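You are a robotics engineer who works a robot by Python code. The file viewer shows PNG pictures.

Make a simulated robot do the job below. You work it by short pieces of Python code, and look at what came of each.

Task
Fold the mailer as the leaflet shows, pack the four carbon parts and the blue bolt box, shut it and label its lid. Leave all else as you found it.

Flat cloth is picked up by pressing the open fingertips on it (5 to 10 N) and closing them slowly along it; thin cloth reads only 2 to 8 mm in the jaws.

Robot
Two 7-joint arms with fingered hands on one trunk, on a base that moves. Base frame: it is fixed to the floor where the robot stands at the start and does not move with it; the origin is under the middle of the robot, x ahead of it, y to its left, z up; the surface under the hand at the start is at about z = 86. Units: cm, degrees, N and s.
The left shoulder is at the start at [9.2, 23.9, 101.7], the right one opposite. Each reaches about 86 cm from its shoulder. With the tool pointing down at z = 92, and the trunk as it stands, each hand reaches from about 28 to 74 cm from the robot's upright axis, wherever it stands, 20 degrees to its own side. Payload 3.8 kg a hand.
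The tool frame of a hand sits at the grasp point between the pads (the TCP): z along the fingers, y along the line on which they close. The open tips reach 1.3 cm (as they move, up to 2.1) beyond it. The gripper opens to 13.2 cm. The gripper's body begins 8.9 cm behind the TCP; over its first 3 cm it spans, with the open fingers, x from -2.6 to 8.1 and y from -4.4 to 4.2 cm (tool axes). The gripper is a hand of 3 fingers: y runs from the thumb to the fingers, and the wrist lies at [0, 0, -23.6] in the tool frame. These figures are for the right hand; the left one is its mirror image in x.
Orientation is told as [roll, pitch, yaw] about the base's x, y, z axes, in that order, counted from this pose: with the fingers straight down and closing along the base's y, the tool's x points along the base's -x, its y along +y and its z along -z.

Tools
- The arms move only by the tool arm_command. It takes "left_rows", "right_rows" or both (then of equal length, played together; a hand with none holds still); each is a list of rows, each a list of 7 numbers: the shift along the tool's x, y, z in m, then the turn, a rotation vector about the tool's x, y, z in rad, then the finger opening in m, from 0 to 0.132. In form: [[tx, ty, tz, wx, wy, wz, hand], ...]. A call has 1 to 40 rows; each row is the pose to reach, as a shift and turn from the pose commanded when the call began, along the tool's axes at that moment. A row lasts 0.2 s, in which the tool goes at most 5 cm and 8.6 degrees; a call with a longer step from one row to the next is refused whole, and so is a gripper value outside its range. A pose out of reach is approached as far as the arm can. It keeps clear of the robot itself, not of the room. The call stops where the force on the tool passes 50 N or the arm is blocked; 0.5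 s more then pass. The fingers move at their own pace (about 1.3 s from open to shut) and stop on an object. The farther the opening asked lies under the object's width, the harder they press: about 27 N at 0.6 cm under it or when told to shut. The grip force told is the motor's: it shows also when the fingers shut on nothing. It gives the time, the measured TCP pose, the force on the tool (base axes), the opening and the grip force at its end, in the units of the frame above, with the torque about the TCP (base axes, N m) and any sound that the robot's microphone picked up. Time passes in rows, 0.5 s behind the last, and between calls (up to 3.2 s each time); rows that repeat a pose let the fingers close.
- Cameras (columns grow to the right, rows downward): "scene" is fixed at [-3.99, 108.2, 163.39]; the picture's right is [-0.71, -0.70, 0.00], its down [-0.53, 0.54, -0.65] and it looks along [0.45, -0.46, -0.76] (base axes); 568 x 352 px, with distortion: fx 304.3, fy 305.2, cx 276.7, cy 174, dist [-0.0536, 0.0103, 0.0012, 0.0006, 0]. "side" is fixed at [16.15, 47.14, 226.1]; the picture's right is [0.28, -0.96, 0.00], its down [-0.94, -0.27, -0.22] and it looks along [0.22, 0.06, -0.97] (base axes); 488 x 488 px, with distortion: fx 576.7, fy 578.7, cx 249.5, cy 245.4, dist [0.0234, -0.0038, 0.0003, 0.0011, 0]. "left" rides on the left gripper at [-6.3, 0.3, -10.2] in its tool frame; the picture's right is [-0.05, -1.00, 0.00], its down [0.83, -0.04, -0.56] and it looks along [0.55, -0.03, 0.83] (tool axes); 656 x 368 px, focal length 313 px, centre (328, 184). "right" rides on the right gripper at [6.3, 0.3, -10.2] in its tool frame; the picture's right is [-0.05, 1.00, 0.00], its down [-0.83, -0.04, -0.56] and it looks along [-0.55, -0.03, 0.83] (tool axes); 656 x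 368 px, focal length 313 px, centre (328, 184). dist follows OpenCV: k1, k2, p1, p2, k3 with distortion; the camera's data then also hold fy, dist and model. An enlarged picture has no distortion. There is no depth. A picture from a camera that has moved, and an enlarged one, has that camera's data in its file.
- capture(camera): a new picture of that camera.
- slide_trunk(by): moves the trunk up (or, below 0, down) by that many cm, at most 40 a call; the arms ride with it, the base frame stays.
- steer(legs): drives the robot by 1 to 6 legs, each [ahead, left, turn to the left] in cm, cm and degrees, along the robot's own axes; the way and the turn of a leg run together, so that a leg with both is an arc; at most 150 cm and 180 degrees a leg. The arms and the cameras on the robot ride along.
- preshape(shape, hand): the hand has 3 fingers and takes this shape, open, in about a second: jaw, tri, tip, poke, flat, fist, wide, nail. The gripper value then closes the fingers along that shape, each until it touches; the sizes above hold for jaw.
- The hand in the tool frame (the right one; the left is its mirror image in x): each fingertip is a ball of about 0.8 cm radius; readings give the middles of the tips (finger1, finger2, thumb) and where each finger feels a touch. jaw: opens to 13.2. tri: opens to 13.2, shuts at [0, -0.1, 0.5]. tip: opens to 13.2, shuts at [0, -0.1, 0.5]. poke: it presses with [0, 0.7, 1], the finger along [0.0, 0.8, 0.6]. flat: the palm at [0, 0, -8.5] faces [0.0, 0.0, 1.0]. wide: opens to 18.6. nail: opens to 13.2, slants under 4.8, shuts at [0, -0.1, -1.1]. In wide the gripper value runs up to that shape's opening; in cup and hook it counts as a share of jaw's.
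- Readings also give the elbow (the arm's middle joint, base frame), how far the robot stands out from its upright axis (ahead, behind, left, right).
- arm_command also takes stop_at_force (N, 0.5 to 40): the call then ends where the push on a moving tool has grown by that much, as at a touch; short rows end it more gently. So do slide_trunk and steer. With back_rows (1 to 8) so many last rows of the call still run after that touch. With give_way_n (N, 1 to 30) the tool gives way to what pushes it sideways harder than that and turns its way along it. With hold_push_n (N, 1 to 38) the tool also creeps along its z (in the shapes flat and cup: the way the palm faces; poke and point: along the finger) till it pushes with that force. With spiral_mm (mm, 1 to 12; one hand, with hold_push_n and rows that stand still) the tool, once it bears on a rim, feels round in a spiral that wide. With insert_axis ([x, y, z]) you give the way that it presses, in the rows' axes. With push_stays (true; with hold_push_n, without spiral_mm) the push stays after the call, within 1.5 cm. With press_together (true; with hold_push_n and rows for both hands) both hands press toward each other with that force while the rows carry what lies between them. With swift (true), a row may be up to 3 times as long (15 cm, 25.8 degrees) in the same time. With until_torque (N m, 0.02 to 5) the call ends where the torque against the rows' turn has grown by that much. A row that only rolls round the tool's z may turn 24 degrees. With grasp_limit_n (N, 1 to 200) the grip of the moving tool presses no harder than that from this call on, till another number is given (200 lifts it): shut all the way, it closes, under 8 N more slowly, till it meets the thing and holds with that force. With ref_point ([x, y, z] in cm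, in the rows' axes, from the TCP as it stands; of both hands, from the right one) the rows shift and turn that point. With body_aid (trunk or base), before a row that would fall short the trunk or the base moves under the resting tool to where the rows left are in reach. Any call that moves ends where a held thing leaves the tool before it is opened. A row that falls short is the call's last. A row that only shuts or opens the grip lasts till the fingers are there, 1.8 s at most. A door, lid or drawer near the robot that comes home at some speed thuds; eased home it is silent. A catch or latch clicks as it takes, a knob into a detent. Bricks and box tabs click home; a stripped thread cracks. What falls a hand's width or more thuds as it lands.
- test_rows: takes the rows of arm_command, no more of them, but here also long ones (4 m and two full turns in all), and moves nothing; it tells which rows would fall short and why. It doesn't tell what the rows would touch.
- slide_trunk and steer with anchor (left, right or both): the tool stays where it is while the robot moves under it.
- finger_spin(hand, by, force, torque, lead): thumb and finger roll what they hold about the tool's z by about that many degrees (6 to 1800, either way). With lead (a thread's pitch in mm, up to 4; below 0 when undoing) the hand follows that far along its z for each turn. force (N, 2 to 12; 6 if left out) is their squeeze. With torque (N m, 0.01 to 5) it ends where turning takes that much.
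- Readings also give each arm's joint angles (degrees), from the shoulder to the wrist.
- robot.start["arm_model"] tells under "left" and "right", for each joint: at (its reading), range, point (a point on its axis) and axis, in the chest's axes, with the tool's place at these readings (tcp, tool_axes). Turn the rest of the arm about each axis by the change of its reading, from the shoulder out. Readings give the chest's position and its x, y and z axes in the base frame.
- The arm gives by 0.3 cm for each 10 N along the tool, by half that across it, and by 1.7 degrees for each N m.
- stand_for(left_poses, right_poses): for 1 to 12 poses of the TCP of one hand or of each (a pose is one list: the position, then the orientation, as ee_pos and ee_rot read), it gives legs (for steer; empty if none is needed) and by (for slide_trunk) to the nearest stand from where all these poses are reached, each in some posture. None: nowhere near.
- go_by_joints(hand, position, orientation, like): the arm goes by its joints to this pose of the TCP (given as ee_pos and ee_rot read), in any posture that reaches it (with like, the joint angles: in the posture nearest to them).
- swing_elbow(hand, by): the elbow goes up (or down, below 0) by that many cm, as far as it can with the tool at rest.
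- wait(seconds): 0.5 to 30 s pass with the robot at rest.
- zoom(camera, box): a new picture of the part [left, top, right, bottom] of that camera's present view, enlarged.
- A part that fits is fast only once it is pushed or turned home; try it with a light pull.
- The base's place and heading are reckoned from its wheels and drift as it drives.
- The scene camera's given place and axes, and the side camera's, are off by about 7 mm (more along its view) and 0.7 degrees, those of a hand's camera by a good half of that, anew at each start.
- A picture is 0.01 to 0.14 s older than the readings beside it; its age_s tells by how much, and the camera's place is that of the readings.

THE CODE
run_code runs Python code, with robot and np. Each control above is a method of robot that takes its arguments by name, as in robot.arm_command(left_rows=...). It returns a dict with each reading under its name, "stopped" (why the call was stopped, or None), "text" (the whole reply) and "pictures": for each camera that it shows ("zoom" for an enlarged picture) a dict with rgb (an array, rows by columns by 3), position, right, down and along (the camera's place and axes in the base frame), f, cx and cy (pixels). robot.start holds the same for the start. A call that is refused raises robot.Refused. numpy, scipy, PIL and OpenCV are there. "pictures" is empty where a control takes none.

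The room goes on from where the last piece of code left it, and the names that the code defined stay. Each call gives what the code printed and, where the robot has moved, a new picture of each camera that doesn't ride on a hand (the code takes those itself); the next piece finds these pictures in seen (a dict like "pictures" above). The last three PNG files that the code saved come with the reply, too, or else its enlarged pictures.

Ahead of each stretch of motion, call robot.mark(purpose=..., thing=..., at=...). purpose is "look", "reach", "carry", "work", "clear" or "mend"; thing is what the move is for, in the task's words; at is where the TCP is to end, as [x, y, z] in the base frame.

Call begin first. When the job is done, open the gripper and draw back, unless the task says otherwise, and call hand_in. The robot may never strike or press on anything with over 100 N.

Request:
begin()

```text
The code runs in /workdir/runs/start0.
t: 0.0
left_ee_pos: [32.13, 42.53, 107.99]
left_ee_rot: [0.0, 0.0, 0.0]
left_force: [0.1, 0.1, -0.1]
left_torque: [-0.04, -0.02, -0.02]
left_gripper_width: 13.18
left_gripper_force: 0.1
left_shape: jaw
left_fingertips: [[-1.21, 7.36, 0.51], [1.17, 7.34, 0.52], [0.05, -7.5, 0.45]]
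left_joint angles: [73.3, 139.3, -20.6, 105.8, -44.2, 104.2, -74.0]
left_elbow: [4.46, 48.18, 122.38]
right_ee_pos: [43.5, 6.72, 97.4]
right_ee_rot: [-0.1, 0.0, 0.1]
right_force: [0.2, -0.9, 0.9]
right_torque: [0.01, 0.01, 0.01]
right_gripper_width: 13.18
right_gripper_force: 0.0
right_shape: jaw
right_fingertips: [[1.19, 7.4, 0.51], [-1.2, 7.42, 0.46], [0.01, -7.49, 0.45]]
right_joint angles: [128.6, 28.5, -54.9, 89.0, 99.3, -111.7, 2.1]
right_elbow: [41.73, -20.97, 109.58]
trunk travel left (down, up): [-32.5, 15.7]
robot x, y, heading: [0.34, -0.36, -0.1]
stands out: [49.5, 28.3, 55.8, 29.9]
chest position: [5.19, -0.09, 102.47]
chest axes: [[0.8578, 0.0, -0.514], [0.0, 1.0, 0.0], [0.514, 0.0, 0.8578]]
at 0 s; pictures: scene, side
```

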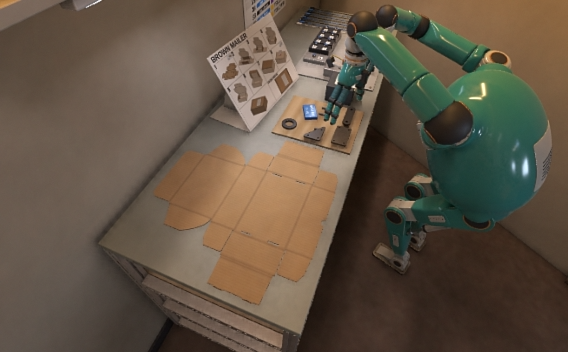

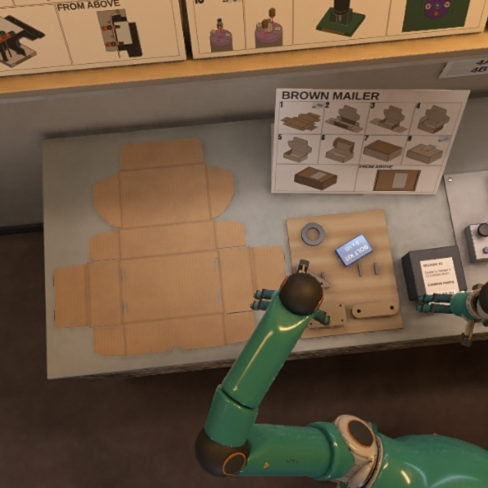

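```python
from PIL import Image
import os
def sv(p,name):
    Image.fromarray(p['rgb']).save(name)
r=robot.zoom(camera='side',box=[265,80,475,205]); 
print(r['text']); p=r['pictures']['zoom']; print(p['rgb'].shape, {k:v for k,v in p.items() if k!='rgb'})
sv(p,'a.png')
r=robot.zoom(camera='side',box=[270,95,370,165]); sv(r['pictures']['zoom'],'b.png')
r=robot.zoom(camera='side',box=[365,95,470,165]); sv(r['pictures']['zoom'],'c.png')
print(robot.start.keys())
print(robot.start['arm_model'])
```

```text
2.33 times; it has an f, cx and cy of its own
(488, 488, 3) {'position': array([ 16.15,  47.14, 226.1 ]), 'right': array([ 0.2781, -0.9606,  0.    ]), 'down': array([-0.9361, -0.271 , -0.2242]), 'along': array([ 0.2154,  0.0624, -0.9745]), 'f': 1346.4, 'cx': -36.1, 'cy': 482.8, 'age_s': 0.114}
dict_keys(['stopped', 'text', 't', 'left_ee_pos', 'left_ee_rot', 'left_force', 'left_torque', 'left_gripper_width', 'left_gripper_force', 'left_shape', 'left_fingertips', 'left_joint angles', 'left_elbow', 'right_ee_pos', 'right_ee_rot', 'right_force', 'right_torque', 'right_gripper_width', 'right_gripper_force', 'right_shape', 'right_fingertips', 'right_joint angles', 'right_elbow', 'trunk travel left (down, up)', 'robot x, y, heading', 'stands out', 'chest position', 'chest axes', 'pictures', 'arm_model'])
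{'left': {'at': [73.26, 139.3, -20.62, 105.8, -44.18, 104.25, -74.05], 'range': [[-66.0, 170.0], [-23.0, 147.0], [-147.0, 147.0], [2.0, 144.0], [-164.0, 164.0], [-115.0, 115.0], [-172.0, 172.0]], 'point': [[2.0, 17.39, 0.0], [3.95, 23.86, 1.39], [-0.97, 31.25, 5.22], [-10.81, 48.31, 16.63], [-5.41, 47.9, 25.0], [8.21, 42.51, 38.96], [11.04, 42.51, 34.24]], 'axis': [[0.0, -0.9553, -0.2955], [0.288, -0.283, 0.9149], [0.509, -0.764, -0.3966], [0.6578, 0.6424, -0.3933], [-0.6728, 0.2664, -0.6902], [0.2358, 0.9615, 0.1412], [-0.514, 0.0001, 0.8578]], 'slides': [False, False, False, False, False, False, False], 'tcp': [20.36, 42.51, 18.69], 'tool_axes': [[-0.8578, 0.0, -0.514], [0.0001, 1.0, 0.0], [0.514, -0.0001, -0.8578]]}, 'right': {'at': [128.59, 28.51, -54.89, 89.0, 99.3, -111.72, 2.14], 'range': [[-66.0, 170.0], [-23.0, 147.0], [-147.0, 147.0], [2.0, 144.0], [-164.0, 164.0], [-115.0, 115.0], [-172.0, 172.0]], 'point': [[2.0, -17.39, 0.0], [3.59, -23.31, 3.16], [11.01, -23.38, 9.38], [27.61, -20.79, 24.72], [27.8, -12.01, 29.46], [23.35, 6.78, 35.52], [26.18, 6.78, 30.8]], 'axis': [[0.0, -0.9553, 0.2955], [0.6237, -0.231, -0.7467], [0.7664, -0.0069, 0.6423], [-0.5985, -0.3706, 0.7102], [-0.2198, 0.9285, 0.2993], [0.857, 0.0371, 0.514], [0.5144, -0.0003, -0.8575]], 'slides': [False, False, False, False, False, False, False], 'tcp': [35.51, 6.77, 15.25], 'tool_axes': [[-0.8575, 0.0003, -0.5144], [0.0004, 1.0, -0.0001], [0.5144, -0.0003, -0.8575]]}}
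at 0 s; pictures: a.png, b.png, c.png
```

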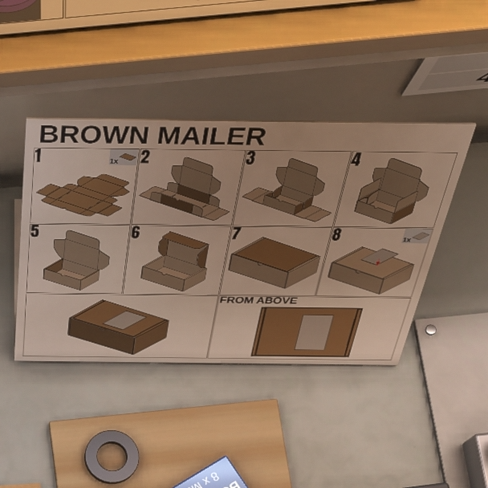

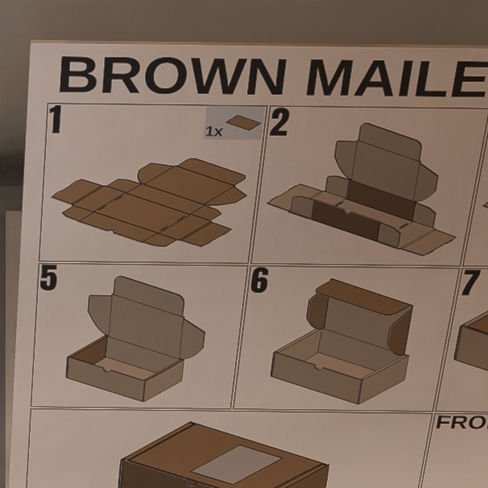

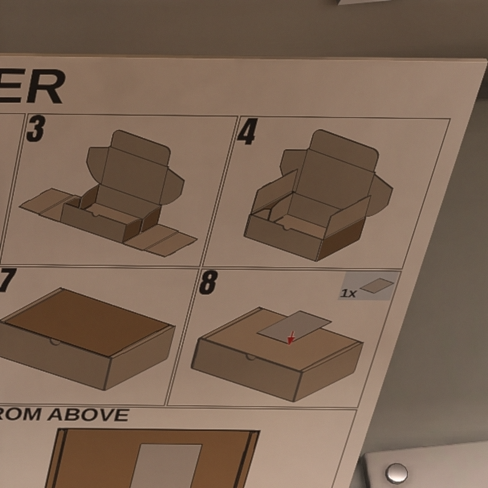

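```python
def Z(cam,box,name=None):
    r=robot.zoom(camera=cam,box=list(box)); p=r['pictures']['zoom']
    if name: sv(p,name)
    return p
zb=Z('side',[40,120,300,380],'a.png')
zp=Z('side',[275,195,425,345],'b.png')
zl=Z('side',[385,200,488,330],'c.png')
```

```text
at 0 s; pictures: a.png, b.png, c.png
```

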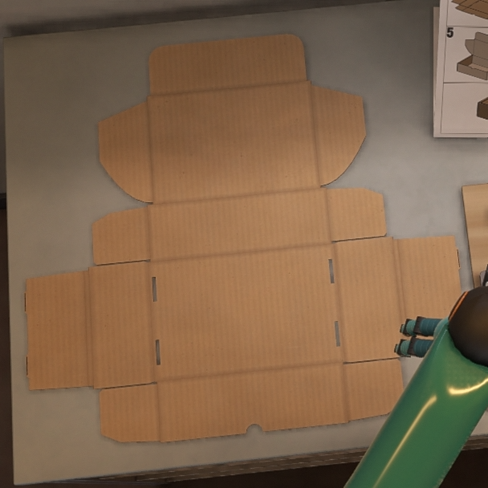

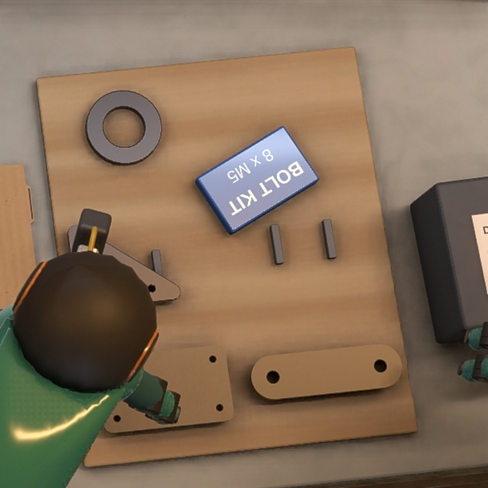

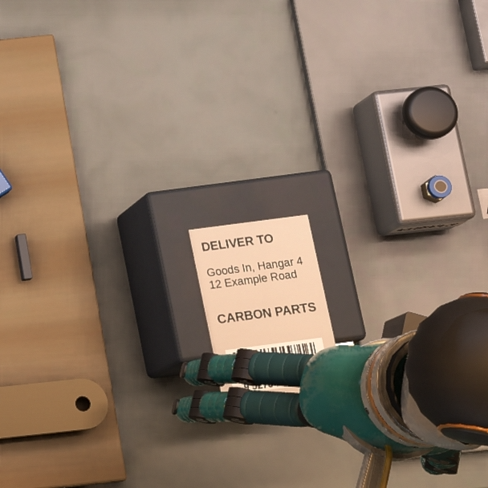

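```python
sb=Z('scene',[140,130,350,310],'a.png')
sp=Z('scene',[265,70,375,160],'b.png')
sl=Z('scene',[200,0,400,135],'c.png')
```

```text
at 0 s; pictures: a.png, b.png, c.png
```

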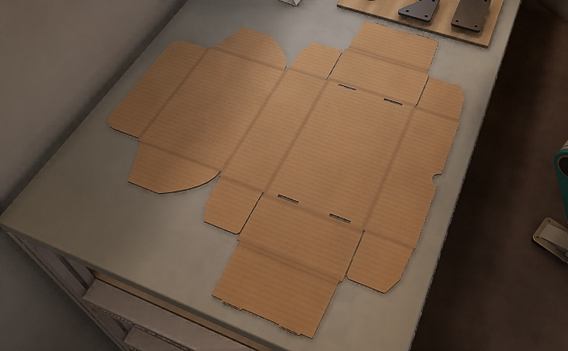

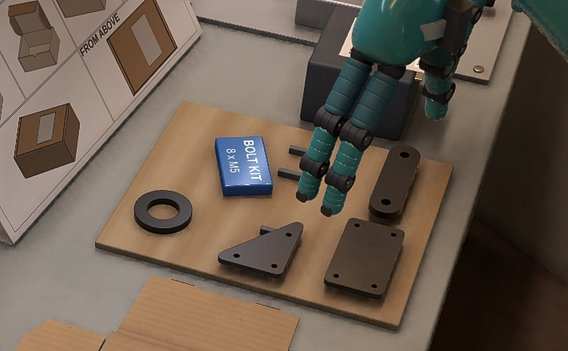

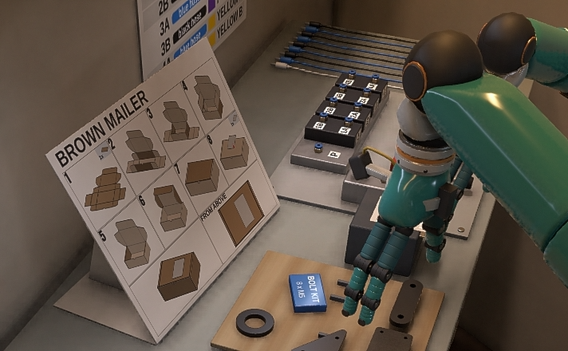

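```python
import cv2, json
def ray(p,u,v):
    x=(u-p['cx'])/p['f']; y=(v-p['cy'])/p.get('fy',p['f'])
    if 'dist' in p and p['dist'] is not None:
        K=np.array([[p['f'],0,p['cx']],[0,p.get('fy',p['f']),p['cy']],[0,0,1]])
        x,y=cv2.undistortPoints(np.array([[[u,v]]],float),K,np.array(p['dist'],float))[0,0]
    d=np.array(p['along'])+x*np.array(p['right'])+y*np.array(p['down'])
    return np.array(p['position'],float),d/np.linalg.norm(d)
def onz(p,u,v,z):
    o,d=ray(p,u,v); return o+d*(z-o[2])/d[2]
def proj(p,P):
    q=np.array(P,float)-p['position']; z=q@p['along']; x=q@p['right']/z; y=q@p['down']/z
    if 'dist' in p and p['dist'] is not None:
        k1,k2,p1,p2,k3=p['dist']; r2=x*x+y*y; g=1+k1*r2+k2*r2*r2+k3*r2**3
        x,y=x*g+2*p1*x*y+p2*(r2+2*x*x), y*g+p1*(r2+2*y*y)+2*p2*x*y
    return np.array([p['cx']+p['f']*x,p['cy']+p.get('fy',p['f'])*y])
def tri(*obs):
    A=np.zeros((3,3));b=np.zeros(3);L=[]
    for p,u,v in obs:
        o,d=ray(p,u,v);M=np.eye(3)-np.outer(d,d);A+=M;b+=M@o;L.append((o,M))
    X=np.linalg.solve(A,b); return X,[round(float(np.linalg.norm(M@(X-o))),2) for o,M in L]
np.set_printoptions(precision=2,suppress=True)
cl=robot.capture(camera='left')['pictures']['left']; sv(cl,'a.png')
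cr=robot.capture(camera='right')['pictures']['right']; sv(cr,'b.png')
for k in (cl,cr,robot.start['pictures']['side'],robot.start['pictures']['scene']): print({a:b for a,b in k.items() if a!='rgb'})
```

```text
{'position': array([ 38.53,  42.78, 118.18]), 'right': array([ 0.05, -1.  ,  0.  ]), 'down': array([-0.83, -0.04,  0.55]), 'along': array([-0.55, -0.03, -0.83]), 'f': 313.3, 'cx': 328.0, 'cy': 184.0, 'age_s': 0.14}
{'position': array([ 37.26,   7.08, 107.56]), 'right': array([ 0.05,  1.  , -0.  ]), 'down': array([ 0.83, -0.04,  0.56]), 'along': array([ 0.56, -0.03, -0.83]), 'f': 313.3, 'cx': 328.0, 'cy': 184.0, 'age_s': 0.108}
{'position': array([ 16.15,  47.14, 226.1 ]), 'right': array([ 0.28, -0.96,  0.  ]), 'down': array([-0.94, -0.27, -0.22]), 'along': array([ 0.22,  0.06, -0.97]), 'f': 576.7, 'cx': 249.5, 'cy': 245.4, 'fy': 578.7, 'dist': array([ 0.02, -0.  ,  0.  ,  0.  ,  0.  ]), 'model': 'radial', 'age_s': 0.114}
{'position': array([ -3.99, 108.2 , 163.39]), 'right': array([-0.71, -0.7 ,  0.  ]), 'down': array([-0.53,  0.54, -0.65]), 'along': array([ 0.45, -0.46, -0.76]), 'f': 304.3, 'cx': 276.7, 'cy': 174.0, 'fy': 305.2, 'dist': array([-0.05,  0.01,  0.  ,  0.  ,  0.  ]), 'model': 'radial', 'age_s': 0.112}
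at 0 s; pictures: a.png, b.png
```

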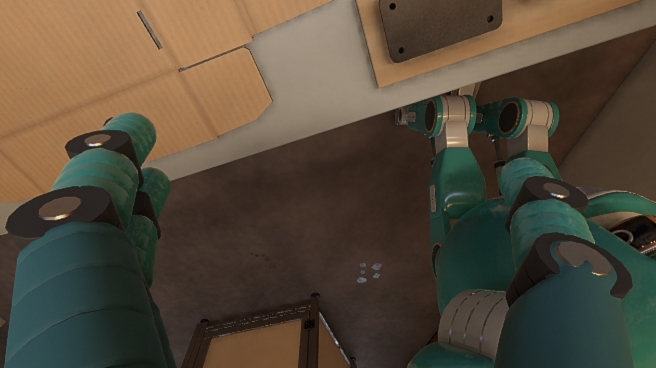

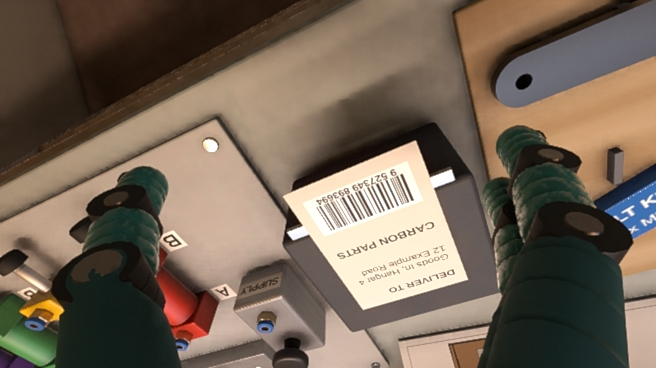

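```python
pairs={'slotLF':((155,289),(288,199)),'slotLN':((157.5,352),(340,218)),'slotRF':((331,270),(347,87)),'slotRN':((337,333),(393,101.5)),
'notch':((254,425),(433,179)),'Lend_near':((29,390),(312,337)),'Lend_far':((26,279),(213,295)),'Rend_far':((457,236),(363,21)),
'lidL':((148,97),(139,139)), 'lidR':((308,82),(209,47))}
for k,(a,b) in pairs.items():
    X,e=tri((zb,*a),(sb,*b)); print(k,X,e,onz(zb,*a,86.3),onz(sb,*b,86.3))
```

```text
slotLF [31.52 83.65 88.27] [0.32, 0.32] [31.47 83.99 86.3 ] [32.75 83.15 86.3 ]
slotLN [23.91 80.62 88.49] [0.32, 0.32] [23.74 80.99 86.3 ] [25.03 79.95 86.3 ]
slotRF [40.22 62.54 88.38] [0.32, 0.32] [40.3 62.6 86.3] [41.76 61.39 86.3 ]
slotRN [32.62 59.42 88.31] [0.34, 0.34] [32.55 59.44 86.3 ] [33.94 58.24 86.3 ]
notch [18.67 66.12 87.87] [0.38, 0.38] [18.35 66.18 86.3 ] [19.51 65.38 86.3 ]
Lend_near [14.88 94.54 88.82] [0.35, 0.35] [14.55 95.23 86.3 ] [15.86 94.23 86.3 ]
Lend_far [27.97 99.89 88.64] [0.18, 0.18] [ 28.02 100.67  86.3 ] [29.15 99.73 86.3 ]
Rend_far [49.57 48.24 87.64] [0.64, 0.64] [49.32 47.92 86.3 ] [51.16 47.4  86.3 ]
lidL [55.87 92.96 88.64] [0.25, 0.25] [56.35 93.55 86.3 ] [58.   92.63 86.3 ]
lidR [64.06 73.11 88.6 ] [0.44, 0.44] [64.49 73.23 86.3 ] [66.63 72.23 86.3 ]
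at 0 s; pictures: none, as the robot has not moved
```

```python
s1=Z('scene',[195,235,320,310],'a.png')
s2=Z('scene',[145,160,255,240],'b.png')
s3=Z('scene',[245,130,355,210],'c.png')
```

```text
at 0 s; pictures: a.png, b.png, c.png
```

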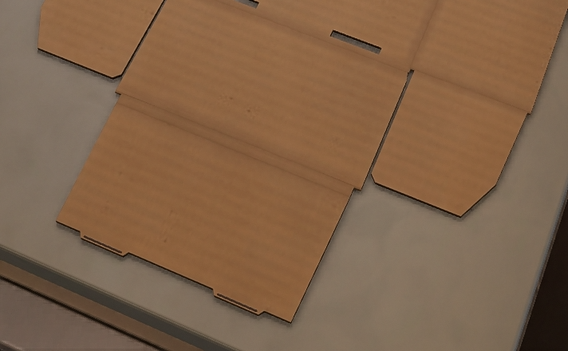

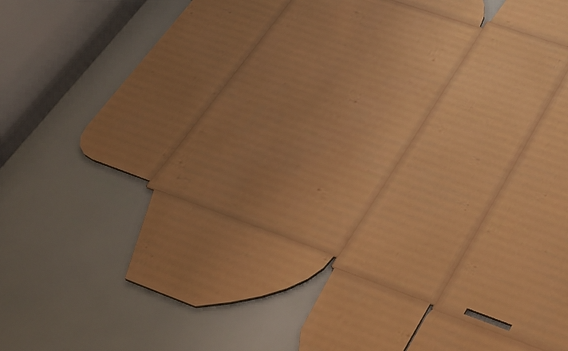

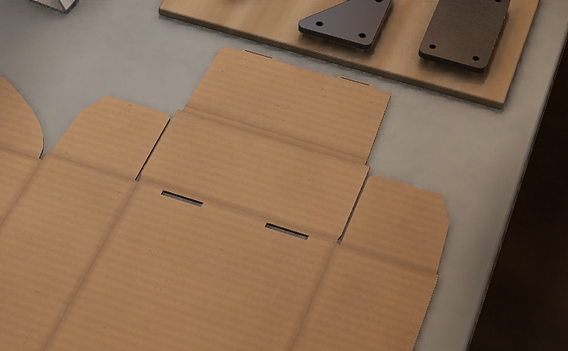

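```python
l1=Z('left',[110,0,350,150],'a.png')
r1=Z('right',[260,110,520,340],'b.png')
l2=Z('left',[0,80,260,240],'c.png')
```

```text
at 0 s; pictures: a.png, b.png, c.png
```

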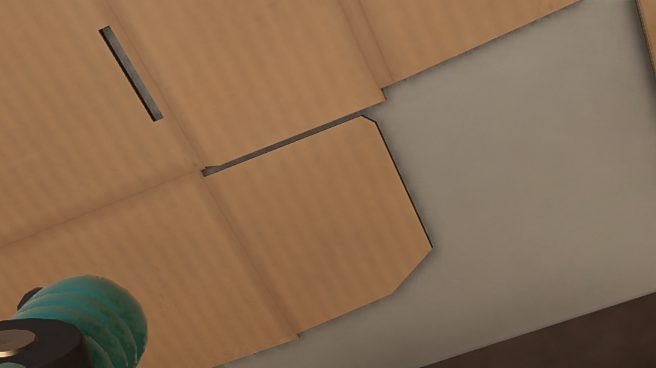

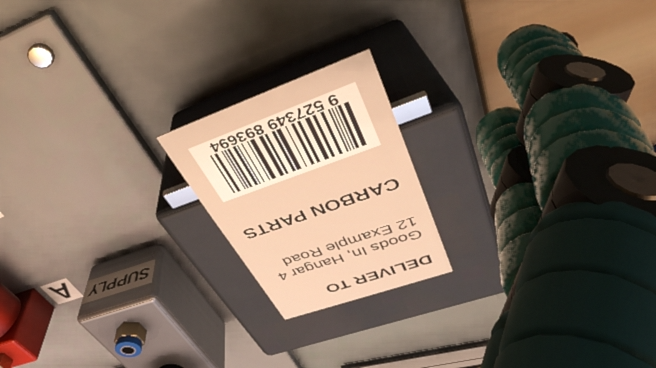

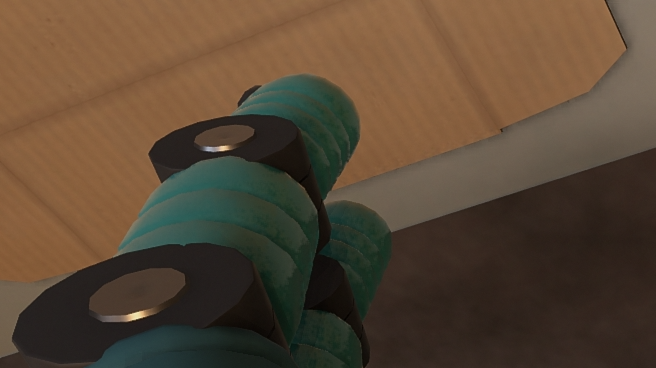

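```python
z1=Z('side',[45,250,165,370],'a.png')
z2=Z('side',[185,235,305,355],'b.png')
z3=Z('side',[80,130,240,290],'c.png')
for k,(a,b) in {'slotfar':((104,28),(266,226)),'slotnear':((157,120),(307,236)),'cut':((205,174),(339,242)),'sw':((386,99),(369,166)),'e1':((432,247),(444,195)),'e2':((393,293),(448,230)),'e3':((298,336),(438,274))}.items():
    print(k,*tri((l1,*a),(s3,*b)),onz(l1,*a,86.3),onz(s3,*b,86.3))
```

```text
slotfar [35.04 59.29 86.74] [0.04, 0.04] [34.96 59.49 86.3 ] [35.3  59.02 86.3 ]
slotnear [32.09 58.03 87.  ] [0.08, 0.08] [31.89 58.33 86.3 ] [32.49 57.61 86.3 ]
cut [30.14 56.7  86.83] [0.07, 0.07] [29.93 56.9  86.3 ] [30.43 56.39 86.3 ]
sw [33.27 49.36 86.84] [0.09, 0.09] [33.1  49.42 86.3 ] [33.61 49.   86.3 ]
e1 [27.51 47.79 86.83] [0.09, 0.09] [27.41 47.93 86.3 ] [27.66 47.31 86.3 ]
e2 [25.32 49.78 86.29] [0.08, 0.08] [25.25 49.73 86.3 ] [25.37 49.85 86.3 ]
e3 [23.22 54.   86.81] [0.01, 0.01] [22.96 54.18 86.3 ] [23.41 53.65 86.3 ]
at 0 s; pictures: a.png, b.png, c.png
```

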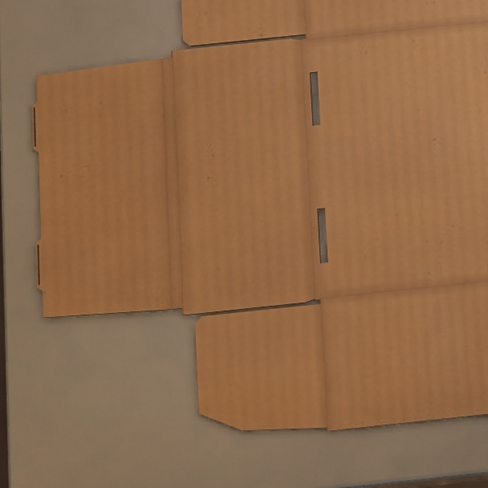

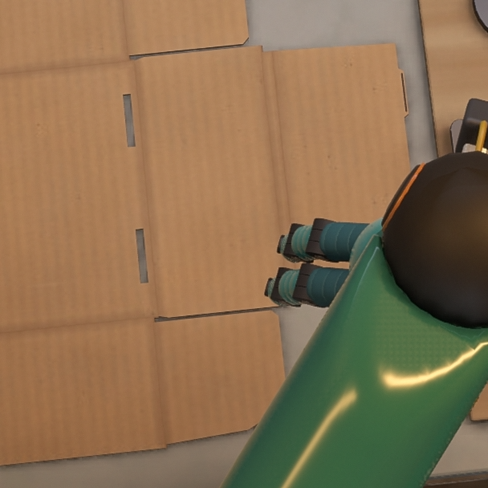

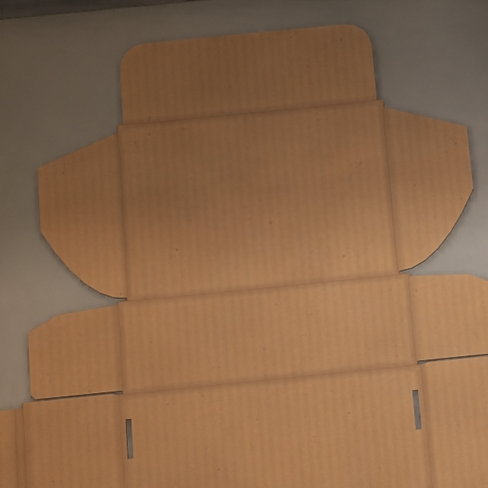

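```python
ZT=86.3
sl_={'LF':(onz(z1,314,72,ZT)+onz(z1,316,125,ZT))/2,'LN':(onz(z1,321,208,ZT)+onz(z1,324,262,ZT))/2,'RF':(onz(z2,127,94,ZT)+onz(z2,131,146,ZT))/2,'RN':(onz(z2,140,229,ZT)+onz(z2,144,283,ZT))/2}
print(sl_)
C=sum(sl_.values())/4
ev=(sl_['LF']+sl_['LN']-sl_['RF']-sl_['RN']); ev/=np.linalg.norm(ev); eu=np.array([ev[1],-ev[0],0])
print(C,np.degrees(np.arctan2(eu[1],eu[0])))
def toB(P): q=np.array(P)-C; return np.array([q@eu,q@ev,P[2]])
for k,v in sl_.items(): print(k,toB(v))
def show(p,pts):
    for k,(u,v) in pts.items(): print(k,toB(onz(p,u,v,ZT))[:2])
show(z1,{'slotLF0':(314,72),'slotLF1':(316,125),'Lend_far':(37,76),'Lend_near':(44,317),'tab1a':(31,107),'tab1b':(32,149),'tab2a':(36,244),'tab2b':(37,286),'inner_crease_far':(163,58),'outer_far':(173,51),'outer_near':(184,314),'cutfar':(304,38),'cutnear':(320,301),'earN_a':(196,320),'earN_b':(199,413),'earN_c':(241,430),'front_corner':(329,431)})
show(z2,{'cutfar':(130,58),'outer_far':(262,46),'inner_far':(272,51),'Rend_far':(395,43),'cutnear':(155,319),'front_corner':(166,448)})
show(z3,{'tuckL':(121,62),'tuck_topL':(145,42),'tuck_topR':(350,25),'tuckR':(373,48),'lidLf':(118,125),'lidRf':(382,100),'wingL1':(39,168),'wingL2':(41,233),'wingR1':(468,127),'wingR2':(473,188),'lidLn':(127,299),'lidRn':(399,272),'backL':(119,304),'backR':(409,276),'earL':(29,331),'earL2':(31,397)})
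show(zb,{'notch':(254,425),'tableNL':(14,486),'tableFL':(4,38),'tableN':(380,447),'tableF':(330,8)})
def rect(p,u0,u1,v0,v1,z,s=10):
    us=np.arange(u1,u0,-1/s); vs=np.arange(v1,v0,-1/s)
    U,V=np.meshgrid(us,vs,indexing='ij')
    P=C[None,None,:]+U[...,None]*eu+V[...,None]*ev; P[...,2]=z
    q=P-p['position']; zz=q@p['along']; x=q@p['right']/zz; y=q@p['down']/zz
    if p.get('dist') is not None:
        k1,k2,p1,p2,k3=p['dist']; r2=x*x+y*y; g=1+k1*r2+k2*r2*r2+k3*r2**3
        x,y=x*g+2*p1*x*y+p2*(r2+2*x*x), y*g+p1*(r2+2*y*y)+2*p2*x*y
    mx=(p['cx']+p['f']*x).astype('f'); my=(p['cy']+p.get('fy',p['f'])*y).astype('f'); mx[zz<0]=-10
    im=cv2.remap(p['rgb'],mx,my,cv2.INTER_CUBIC)
    for u in range(int(np.ceil(u0/5))*5,int(u1)+1,5):
        r_=int((u1-u)*s); im[min(r_,im.shape[0]-1),::4]=(0,255,255); cv2.putText(im,str(u),(2,r_-2),0,0.4,(255,255,0),1)
    for v in range(int(np.ceil(v0/5))*5,int(v1)+1,5):
        c_=int((v1-v)*s); im[::4,min(c_,im.shape[1]-1)]=(0,255,255); cv2.putText(im,str(v),(c_+2,12),0,0.4,(255,255,0),1)
    return im
Image.fromarray(rect(robot.start['pictures']['side'],-25,55,-90,38,ZT,9)).save('a.png')
```

```text
{'LF': array([31.44, 84.06, 86.3 ]), 'LN': array([23.75, 80.95, 86.3 ]), 'RF': array([40.19, 62.54, 86.3 ]), 'RN': array([32.47, 59.38, 86.3 ])}
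[31.96 71.73 86.3 ] 22.068108849837227
LF [ 4.15 11.62 86.3 ]
LN [-4.15 11.63 86.3 ]
RF [  4.17 -11.61  86.3 ]
RN [ -4.17 -11.64  86.3 ]
slotLF0 [ 5.77 11.6 ]
slotLF1 [ 2.52 11.65]
Lend_far [ 7.26 28.27]
Lend_near [-7.3  28.26]
tab1a [ 5.39 28.68]
tab1b [ 2.82 28.69]
tab2a [-2.93 28.61]
tab2b [-5.43 28.62]
inner_crease_far [ 7.58 20.65]
outer_far [ 7.95 20.03]
outer_near [-7.98 20.03]
cutfar [ 7.93 12.09]
cutnear [-8.04 11.99]
earN_a [-8.4  19.34]
earN_b [-13.84  19.39]
earN_c [-15.07  16.99]
front_corner [-15.66  11.88]
cutfar [  8.   -12.02]
outer_far [  7.92 -20.12]
inner_far [  7.54 -20.69]
Rend_far [  7.27 -28.23]
cutnear [ -8.01 -12.06]
front_corner [-15.63 -12.  ]
tuckL [36.59 10.59]
tuck_topL [38.19  8.47]
tuck_topR [37.93 -8.97]
tuckR [ 35.65 -10.74]
lidLf [30.97 11.14]
lidRf [ 30.9  -11.09]
wingL1 [27.86 17.9 ]
wingL2 [22.18 17.98]
wingR1 [ 27.76 -18.07]
wingR2 [ 22.38 -17.96]
lidLn [15.8 11.2]
lidRn [ 15.79 -11.19]
backL [15.45 11.88]
backR [ 15.37 -11.98]
earL [13.93 19.31]
earL2 [ 8.41 19.38]
notch [-14.7   -0.03]
tableNL [-19.13  30.53]
tableFL [41.47 30.38]
tableN [-19.09 -15.7 ]
tableF [ 41.27 -14.81]
at 0 s; pictures: a.png
```

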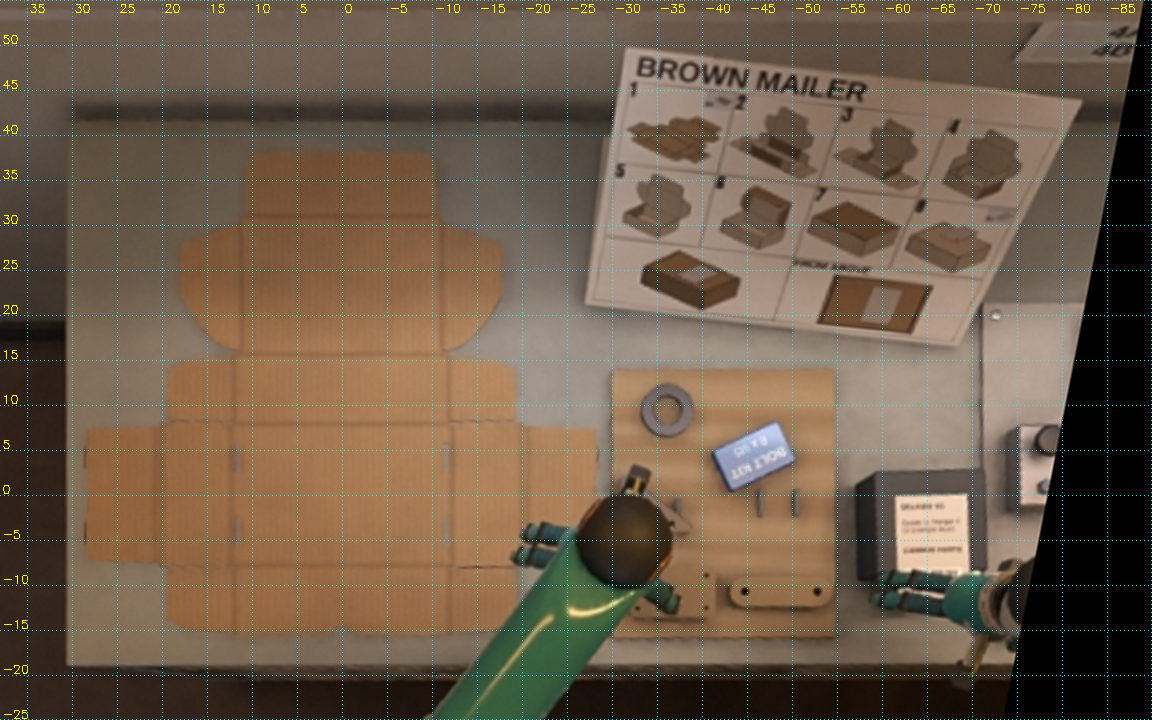

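```python
S0=robot.start['pictures']['side']; SC0=robot.start['pictures']['scene']
def fromB(u,v,z): 
    P=C+u*eu+v*ev; P[2]=z; return P
def zoom_at(cam,full,P,times=6):
    c=proj(full,P); H,W=full['rgb'].shape[:2]; w=W/times/2; h=H/times/2
    cx=min(max(c[0],w),W-w); cy=min(max(c[1],h),H-h)
    return Z(cam,[int(round(cx-w)),int(round(cy-h)),int(round(cx+w)),int(round(cy+h))])
def rect0(p,u0,u1,v0,v1,z,s):
    us=np.arange(u1,u0,-1/s); vs=np.arange(v1,v0,-1/s)
    U,V=np.meshgrid(us,vs,indexing='ij')
    P=C[None,None,:]+U[...,None]*eu+V[...,None]*ev; P[...,2]=z
    q=P-p['position']; zz=q@p['along']; x=q@p['right']/zz; y=q@p['down']/zz
    mx=(p['cx']+p['f']*x).astype('f'); my=(p['cy']+p['f']*y).astype('f')
    return cv2.remap(p['rgb'],mx,my,cv2.INTER_CUBIC)
feat={'sLF':(4.15,11.62),'sLN':(-4.15,11.62),'sRF':(4.15,-11.62),'sRN':(-4.15,-11.62),'LendF':(7.26,28.27),'LendN':(-7.3,28.26),'RendF':(7.27,-28.23),'earLN':(-14.3,18.5),'earLF':(14.3,18.5),'earRF':(14.3,-18.5),'notch':(-15,0),'wingL':(27.86,17.9),'wingR':(27.8,-18),'tuckL':(37.5,10),'tuckR':(37.5,-10),'lidLn':(15.6,11.5),'lidRn':(15.6,-11.5),'lidLf':(31,11.1),'lidRf':(31,-11.1),'tabNL':(-19.1,30.5),'tabFL':(41.5,30.4)}
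zs={}
tiles=[]
for k,(u,v) in feat.items():
    P=fromB(u,v,ZT); a=zoom_at('side',S0,P); b=zoom_at('scene',SC0,P); zs[k]=(a,b)
    A=rect0(a,u-3,u+3,v-3,v+3,ZT,25); B=rect0(b,u-3+1,u+3+1,v-3-1.5,v+3-1.5,ZT,25)
    t=np.hstack([A[:150,:150],B[:150,:150]]).copy(); cv2.putText(t,k,(2,12),0,0.45,(255,255,0),1); tiles.append(t)
while len(tiles)%4: tiles.append(np.zeros_like(tiles[0]))
Image.fromarray(np.vstack([np.hstack(tiles[i:i+4]) for i in range(0,len(tiles),4)])).save('a.png')
```

```text
at 0 s; pictures: a.png
```

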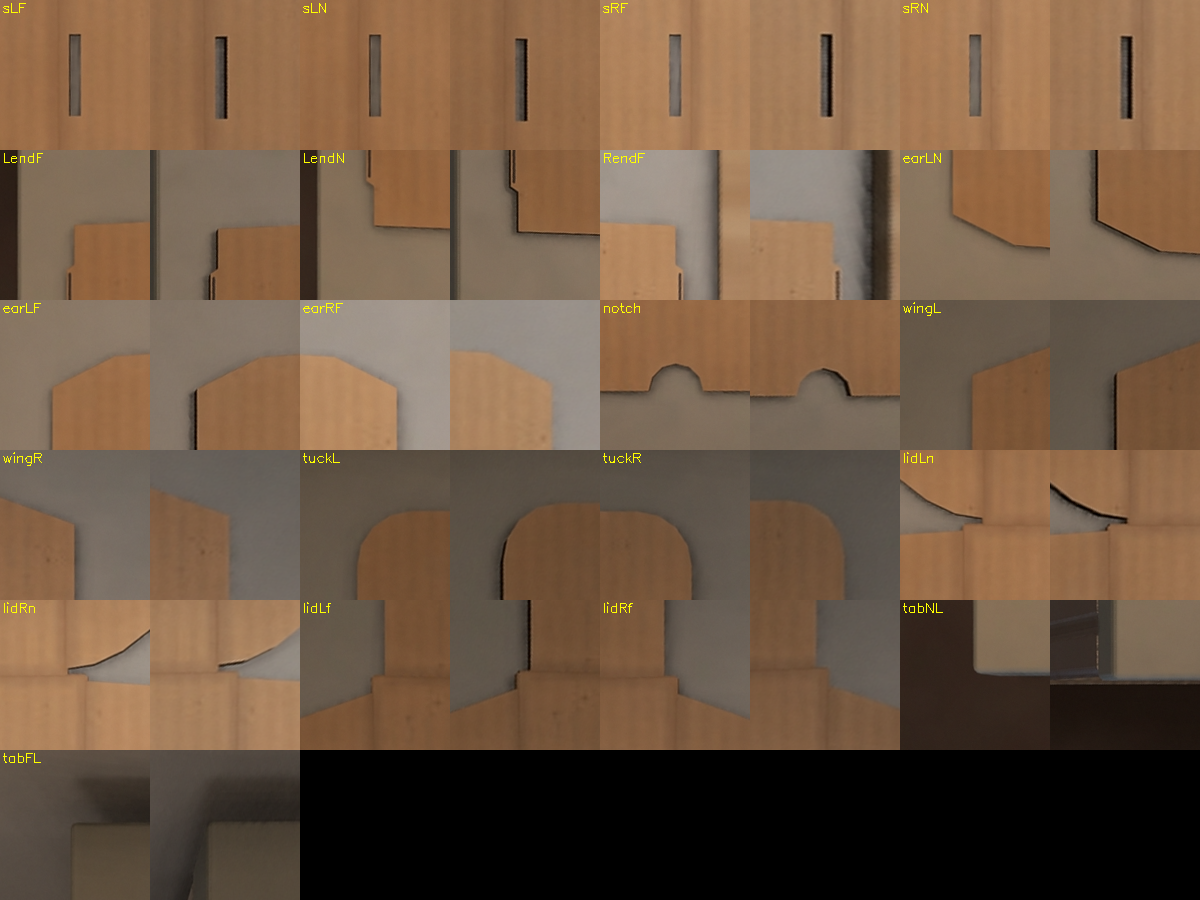

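```python
f1=Z('left',[60,95,190,215],'a.png')
f2=Z('right',[80,150,200,240],'b.png')
f3=Z('scene',[310,85,370,130],'c.png')
```

```text
at 0 s; pictures: a.png, b.png, c.png
```

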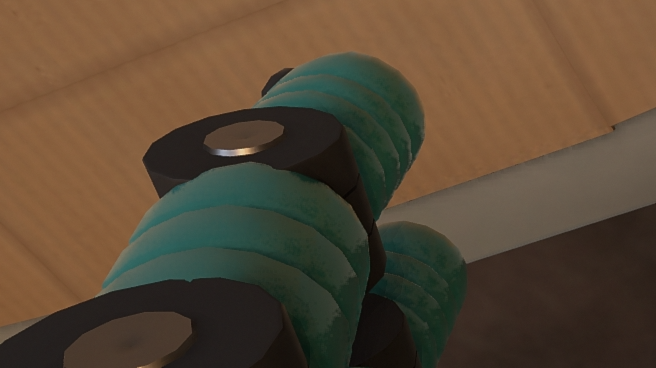

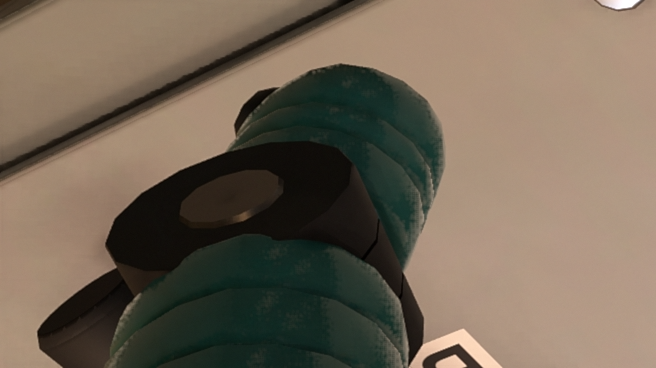

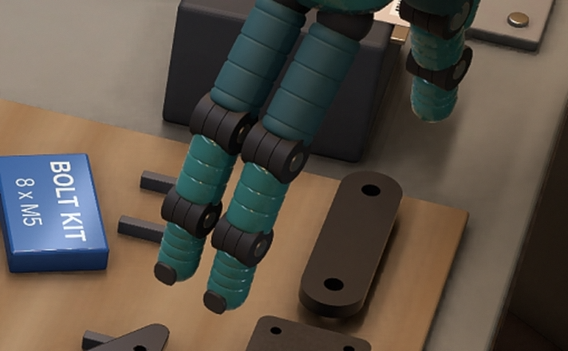

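```python
from scipy.spatial.transform import Rotation as Ro, Slerp
from scipy.optimize import least_squares
Image.fromarray(SC0['rgb']).resize((1136,704),Image.LANCZOS).save('a.png')
Image.fromarray(S0['rgb']).resize((976,976),Image.LANCZOS).save('b.png')
for z in (130,140,150,160,170): print(z,toB(onz(S0,0,92,z)),toB(onz(S0,400,53,z)), toB(onz(SC0,5,20,z)),toB(onz(SC0,60,2,z)))
print(toB(np.array([0.34,-0.36,0])))
print(robot.stand_for.__doc__)
print([a for a in dir(robot) if not a.startswith('_')])
```

```text
130 [ 31.06  22.94 130.  ] [ 31.32 -50.44 130.  ] [ 82.93  -2.57 130.  ] [ 78.14 -17.54 130.  ]
140 [ 25.34  18.8  140.  ] [ 25.57 -46.94 140.  ] [ 52.22  12.37 140.  ] [ 48.86   1.88 140.  ]
150 [ 19.62  14.66 150.  ] [ 19.83 -43.45 150.  ] [ 21.51  27.3  150.  ] [ 19.59  21.3  150.  ]
160 [ 13.9   10.52 160.  ] [ 14.08 -39.95 160.  ] [ -9.2   42.24 160.  ] [ -9.69  40.72 160.  ]
170 [  8.19   6.38 170.  ] [  8.34 -36.46 170.  ] [-39.92  57.18 170.  ] [-38.97  60.14 170.  ]
[-56.39 -54.93   0.  ]
None
['Refused', 'start']
at 0 s; pictures: a.png, b.png
```

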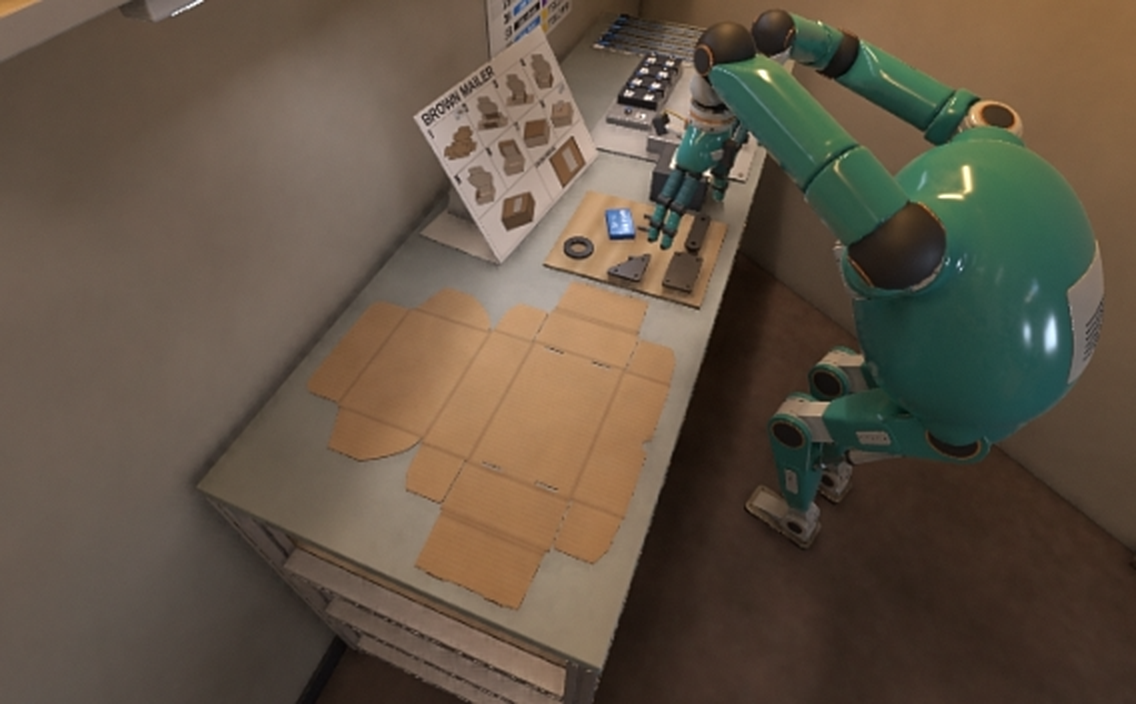

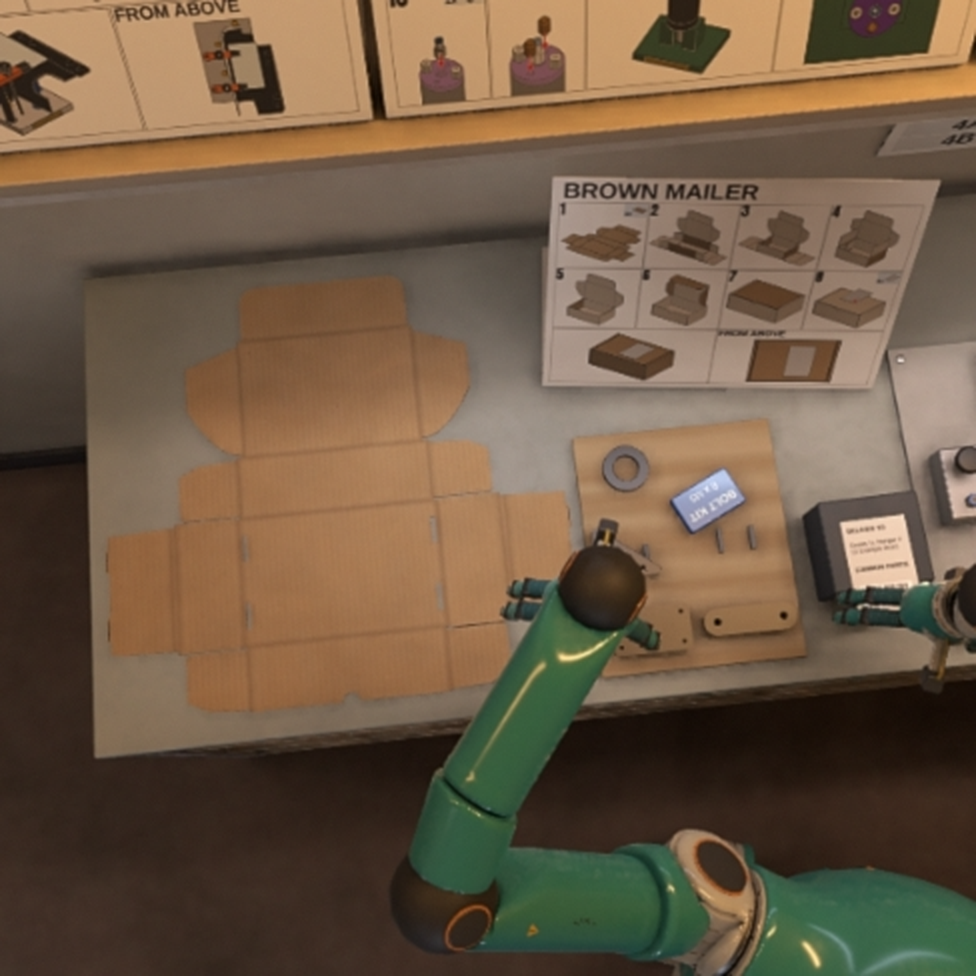

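```python
AM=robot.start['arm_model']
R0=np.diag([-1.,1,-1])
def rot2R(rpy): return Ro.from_euler('xyz',rpy,degrees=True).as_matrix()@R0
def R2rot(R): return Ro.from_matrix(R@R0.T).as_euler('xyz',degrees=True)
def fk_chest(h,q):
    m=AM[h]; R=np.eye(3); t=np.zeros(3); pts=[]
    for i in range(7):
        a=np.array(m['axis'][i]); p=np.array(m['point'][i])
        pts.append(R@p+t)
        Ri=Ro.from_rotvec(a/np.linalg.norm(a)*np.radians(q[i]-m['at'][i])).as_matrix()
        t=R@(p-Ri@p)+t; R=R@Ri
    return R@np.array(m['tcp'])+t, R@np.array(m['tool_axes']).T, pts
def fk(h,q,cp,cR):
    p,R,pts=fk_chest(h,q); return cR@p+cp,cR@R,[cR@x+cp for x in pts]
st=robot.start
cp=np.array(st['chest position']); cR=np.array(st['chest axes']).T
for h in ('left','right'):
    p,R,pts=fk(h,st[h+'_joint angles'],cp,cR); print(p,R2rot(R),np.array(pts))
def ik(h,P,R,cp,cR,q0,w=0.02,qn=None):
    rg=np.array(AM[h]['range']); mid=rg.mean(1) if qn is None else qn; half=(rg[:,1]-rg[:,0])/2
    def f(q):
        p,Rr,_=fk(h,q,cp,cR)
        return np.r_[p-P,Ro.from_matrix(Rr@R.T).as_rotvec()*30,w*5*((q-mid)/half)**3,w*0.02*(q-q0)]
    s=least_squares(f,np.clip(q0,rg[:,0]+1,rg[:,1]-1),bounds=(rg[:,0],rg[:,1]))
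    return s.x,np.linalg.norm(s.fun[:6])
def RT(z,y):
    z=np.array(z,float); z/=np.linalg.norm(z); y=np.array(y,float); y-=z*(y@z); y/=np.linalg.norm(y)
    return np.c_[np.cross(y,z),y,z]
# table frame trial: robot at (-55, vr), chest upright-ish
for vr in (2,10):
  cpT=np.array([-55+2,vr,117.]); cRT=Ro.from_euler('y',10,degrees=True).as_matrix()
  bu,bv=-13.6,14
  print('vr',vr)
  tests={'left':[('down fingers in',(bu,bv+12,90),RT((0,0,-1),(0,-1,0))),('horiz in back ear',(bu+13,bv+18,87),RT((0,-1,-.1),(0,0,1))),('horiz in flap end',(bu,bv+27,85),RT((0,-1,-.2),(0,0,1))),('horiz front ear',(bu-13,bv+18,87),RT((0,-1,-.1),(0,0,1))),('ears jaw u',(bu,bv+17,90),RT((0,-1,-1),(1,0,0))),('horiz roll fwd',(bu+7,bv+18,92),RT((0,-1,-.1),(1,0,0))),('horiz roll back',(bu+7,bv+18,92),RT((0,-1,-.1),(-1,0,0)))],
  'right':[('drag start',(-3,-2,87.5),RT((0,0,-1),(0,1,0))),('hold',(bu-3,bv-2,87.5),RT((0,0,-1),(0,1,0))),('hold tilt',(bu-3,bv-2,87.5),RT((.5,0,-.87),(0,1,0))),('flap',(bu-7,bv-24,85),RT((.7,.7,-.1),(0,0,1))),('parts',(-10,-48,89),RT((0,0,-1),(1,0,0))),('label',(-10,-64,94),RT((1,0,-.2),(0,0,1)))]}
  for h in tests:
    for n,P,R in tests[h]:
        q,e=ik(h,np.array(P),R,cpT,cRT,np.array([60,50,-20,80,50,-70,0.]))
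        print(h,n,q.round(0),round(e,2),fk(h,q,cpT,cRT)[2][3].round(0))
```

```text
[ 32.29  42.41 108.06] [-0.   -0.11  0.03] [[  6.91  17.3  101.44]
 [  9.29  23.77 101.63]
 [  7.04  31.16 107.44]
 [  4.46  48.22 122.29]
 [ 13.39  47.81 126.7 ]
 [ 32.24  42.41 131.69]
 [ 32.25  42.41 126.19]]
[43.48  6.69 97.3 ] [-0.01 -0.03  0.03] [[  6.91 -17.48 101.44]
 [  9.89 -23.4  103.34]
 [ 19.46 -23.47 104.86]
 [ 41.58 -20.87 109.49]
 [ 44.18 -12.09 113.45]
 [ 43.47   6.7  120.94]
 [ 43.47   6.7  115.43]]
vr 2
left down fingers in [ 79.  75. -74. 122.  87. -79. -25.] 0.0 [-29.  51. 119.]
left horiz in back ear [  59.   42.  -44.   11.  149. -109. -119.] 0.85 [-24.  41. 103.]
left horiz in flap end [  27.   54.   -8.   47.  129. -109. -111.] 0.0 [-39.  51.  99.]
left horiz front ear [ -7.  47.   9.  93. 132. -95. -98.] 0.0 [-55.  50.  95.]
left ears jaw u [ 21.  71. -12. 102. 114. -77.  17.] 0.0 [-42.  56. 106.]
left horiz roll fwd [  33.   47.   -4.   59.  130. -100.   -4.] 0.0 [-35.  48.  98.]
left horiz roll back [ 48.  68. -60.  60.  -7.  88. -27.] 0.0 [-33.  53. 108.]
right drag start [ 92.  35. -80.  83.  88. -81. -23.] 0.0 [-17. -28. 116.]
right hold [ 99.  17. -85.  93.  88. -79.   6.] 0.0 [-17. -17. 117.]
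right hold tilt [108.  11. -97. 110.  61. -82.  37.] 0.0 [-18. -13. 121.]
right flap [-11.  51. -33. 127.  38.   6. -12.] 0.0 [-58. -46.  96.]
right parts [ 52.  91. -52.  92.  94. -77.  15.] 0.0 [-39. -53. 119.]
right label [  4.  33.  55.  88.  85. -57. -56.] 0.0 [-52. -42.  91.]
vr 10
left down fingers in [ 87.  62. -80. 120.  87. -79. -13.] 0.0 [-23.  54. 119.]
left horiz in back ear [  45.   34.   -5.   41.  117.  -99. -101.] 0.0 [-29.  49.  97.]
left horiz in flap end [  19.   48.   -3.   69.  126.  -97. -100.] 0.0 [-42.  58.  96.]
left horiz front ear [ -7.  40.   5. 105. 125. -86. -92.] 0.0 [-56.  55.  93.]
left ears jaw u [ 28.  67. -20. 111. 107. -70.  30.] 0.0 [-40.  62. 105.]
left horiz roll fwd [ 30.  41.  -3.  73. 124. -90.   4.] 0.0 [-36.  54.  95.]
left horiz roll back [ 48.  67. -59.  74.  -8.  73. -24.] 0.0 [-33.  60. 107.]
right drag start [ 88.  47. -79.  91.  88. -80. -27.] 0.0 [-19. -27. 116.]
right hold [ 96.  31. -85. 107.  86. -78.   6.] 0.0 [-16. -17. 118.]
right hold tilt [105.  24. -99. 124.  55. -83.  39.] 0.0 [-16. -12. 121.]
right flap [-23.  15.   9. 122. 102. -51. -84.] 0.0 [-67. -23.  90.]
right parts [ 48.  90. -48.  77.  96. -79.  -1.] 0.0 [-39. -45. 118.]
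right label [ 11.  43.  60.  64.  90. -64. -70.] 0.0 [-47. -38.  95.]
at 0 s; pictures: none, as the robot has not moved
```

```python
Pl=np.array(st['left_ee_pos']); Rl=rot2R(st['left_ee_rot'])
def on_tool_x(p,u,v,x,P,R):
    o,d=ray(p,u,v); o=R.T@(o-P); d=R.T@d; return o+d*(x-o[0])/d[0]
for n,(u,v),xs in [('f DIP',(98,141),(-2.1,-2.3)),('f PIP',(60,209),(-2.2,-2.4)),('t DIP',(555,189),(-0.9,-1.1)),('t PIP',(585,258),(-1.0,-1.2)),('ftip',(130,138),(-1.2,)),('ttip',(522,178),(0,))]:
    print(n,[on_tool_x(cl,u,v,x,Pl,Rl) for x in xs])
for n,(u,v),x in [('DIP',(262,247),2.2),('PIP',(295,162),2.3),('tip',(230,290),1.2),('base',(350,15),1.2)]:
    print(n,on_tool_x(f3,u,v,x,Pl,Rl))
h1=Z('scene',[300,20,400,135],'a.png')
h2=Z('side',[405,265,488,355],'b.png')
h3=Z('side',[240,250,340,340],'c.png')
```

```text
f DIP [array([-2.1 ,  6.62, -2.01]), array([-2.3 ,  6.33, -2.39])]
f PIP [array([-2.2 ,  5.43, -5.21]), array([-2.4 ,  5.19, -5.44])]
t DIP [array([-0.9 , -7.6 , -1.63]), array([-1.1 , -7.32, -1.94])]
t PIP [array([-1.  , -6.32, -4.84]), array([-1.2 , -6.08, -5.04])]
ftip [array([-1.2 ,  7.04,  0.04])]
ttip [array([ 0.  , -7.96,  0.48])]
DIP [ 2.2   7.4  -2.84]
PIP [ 2.3   6.47 -6.04]
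tip [ 1.2   7.34 -0.27]
base [ 1.2   2.82 -9.64]
at 0 s; pictures: a.png, b.png, c.png
```

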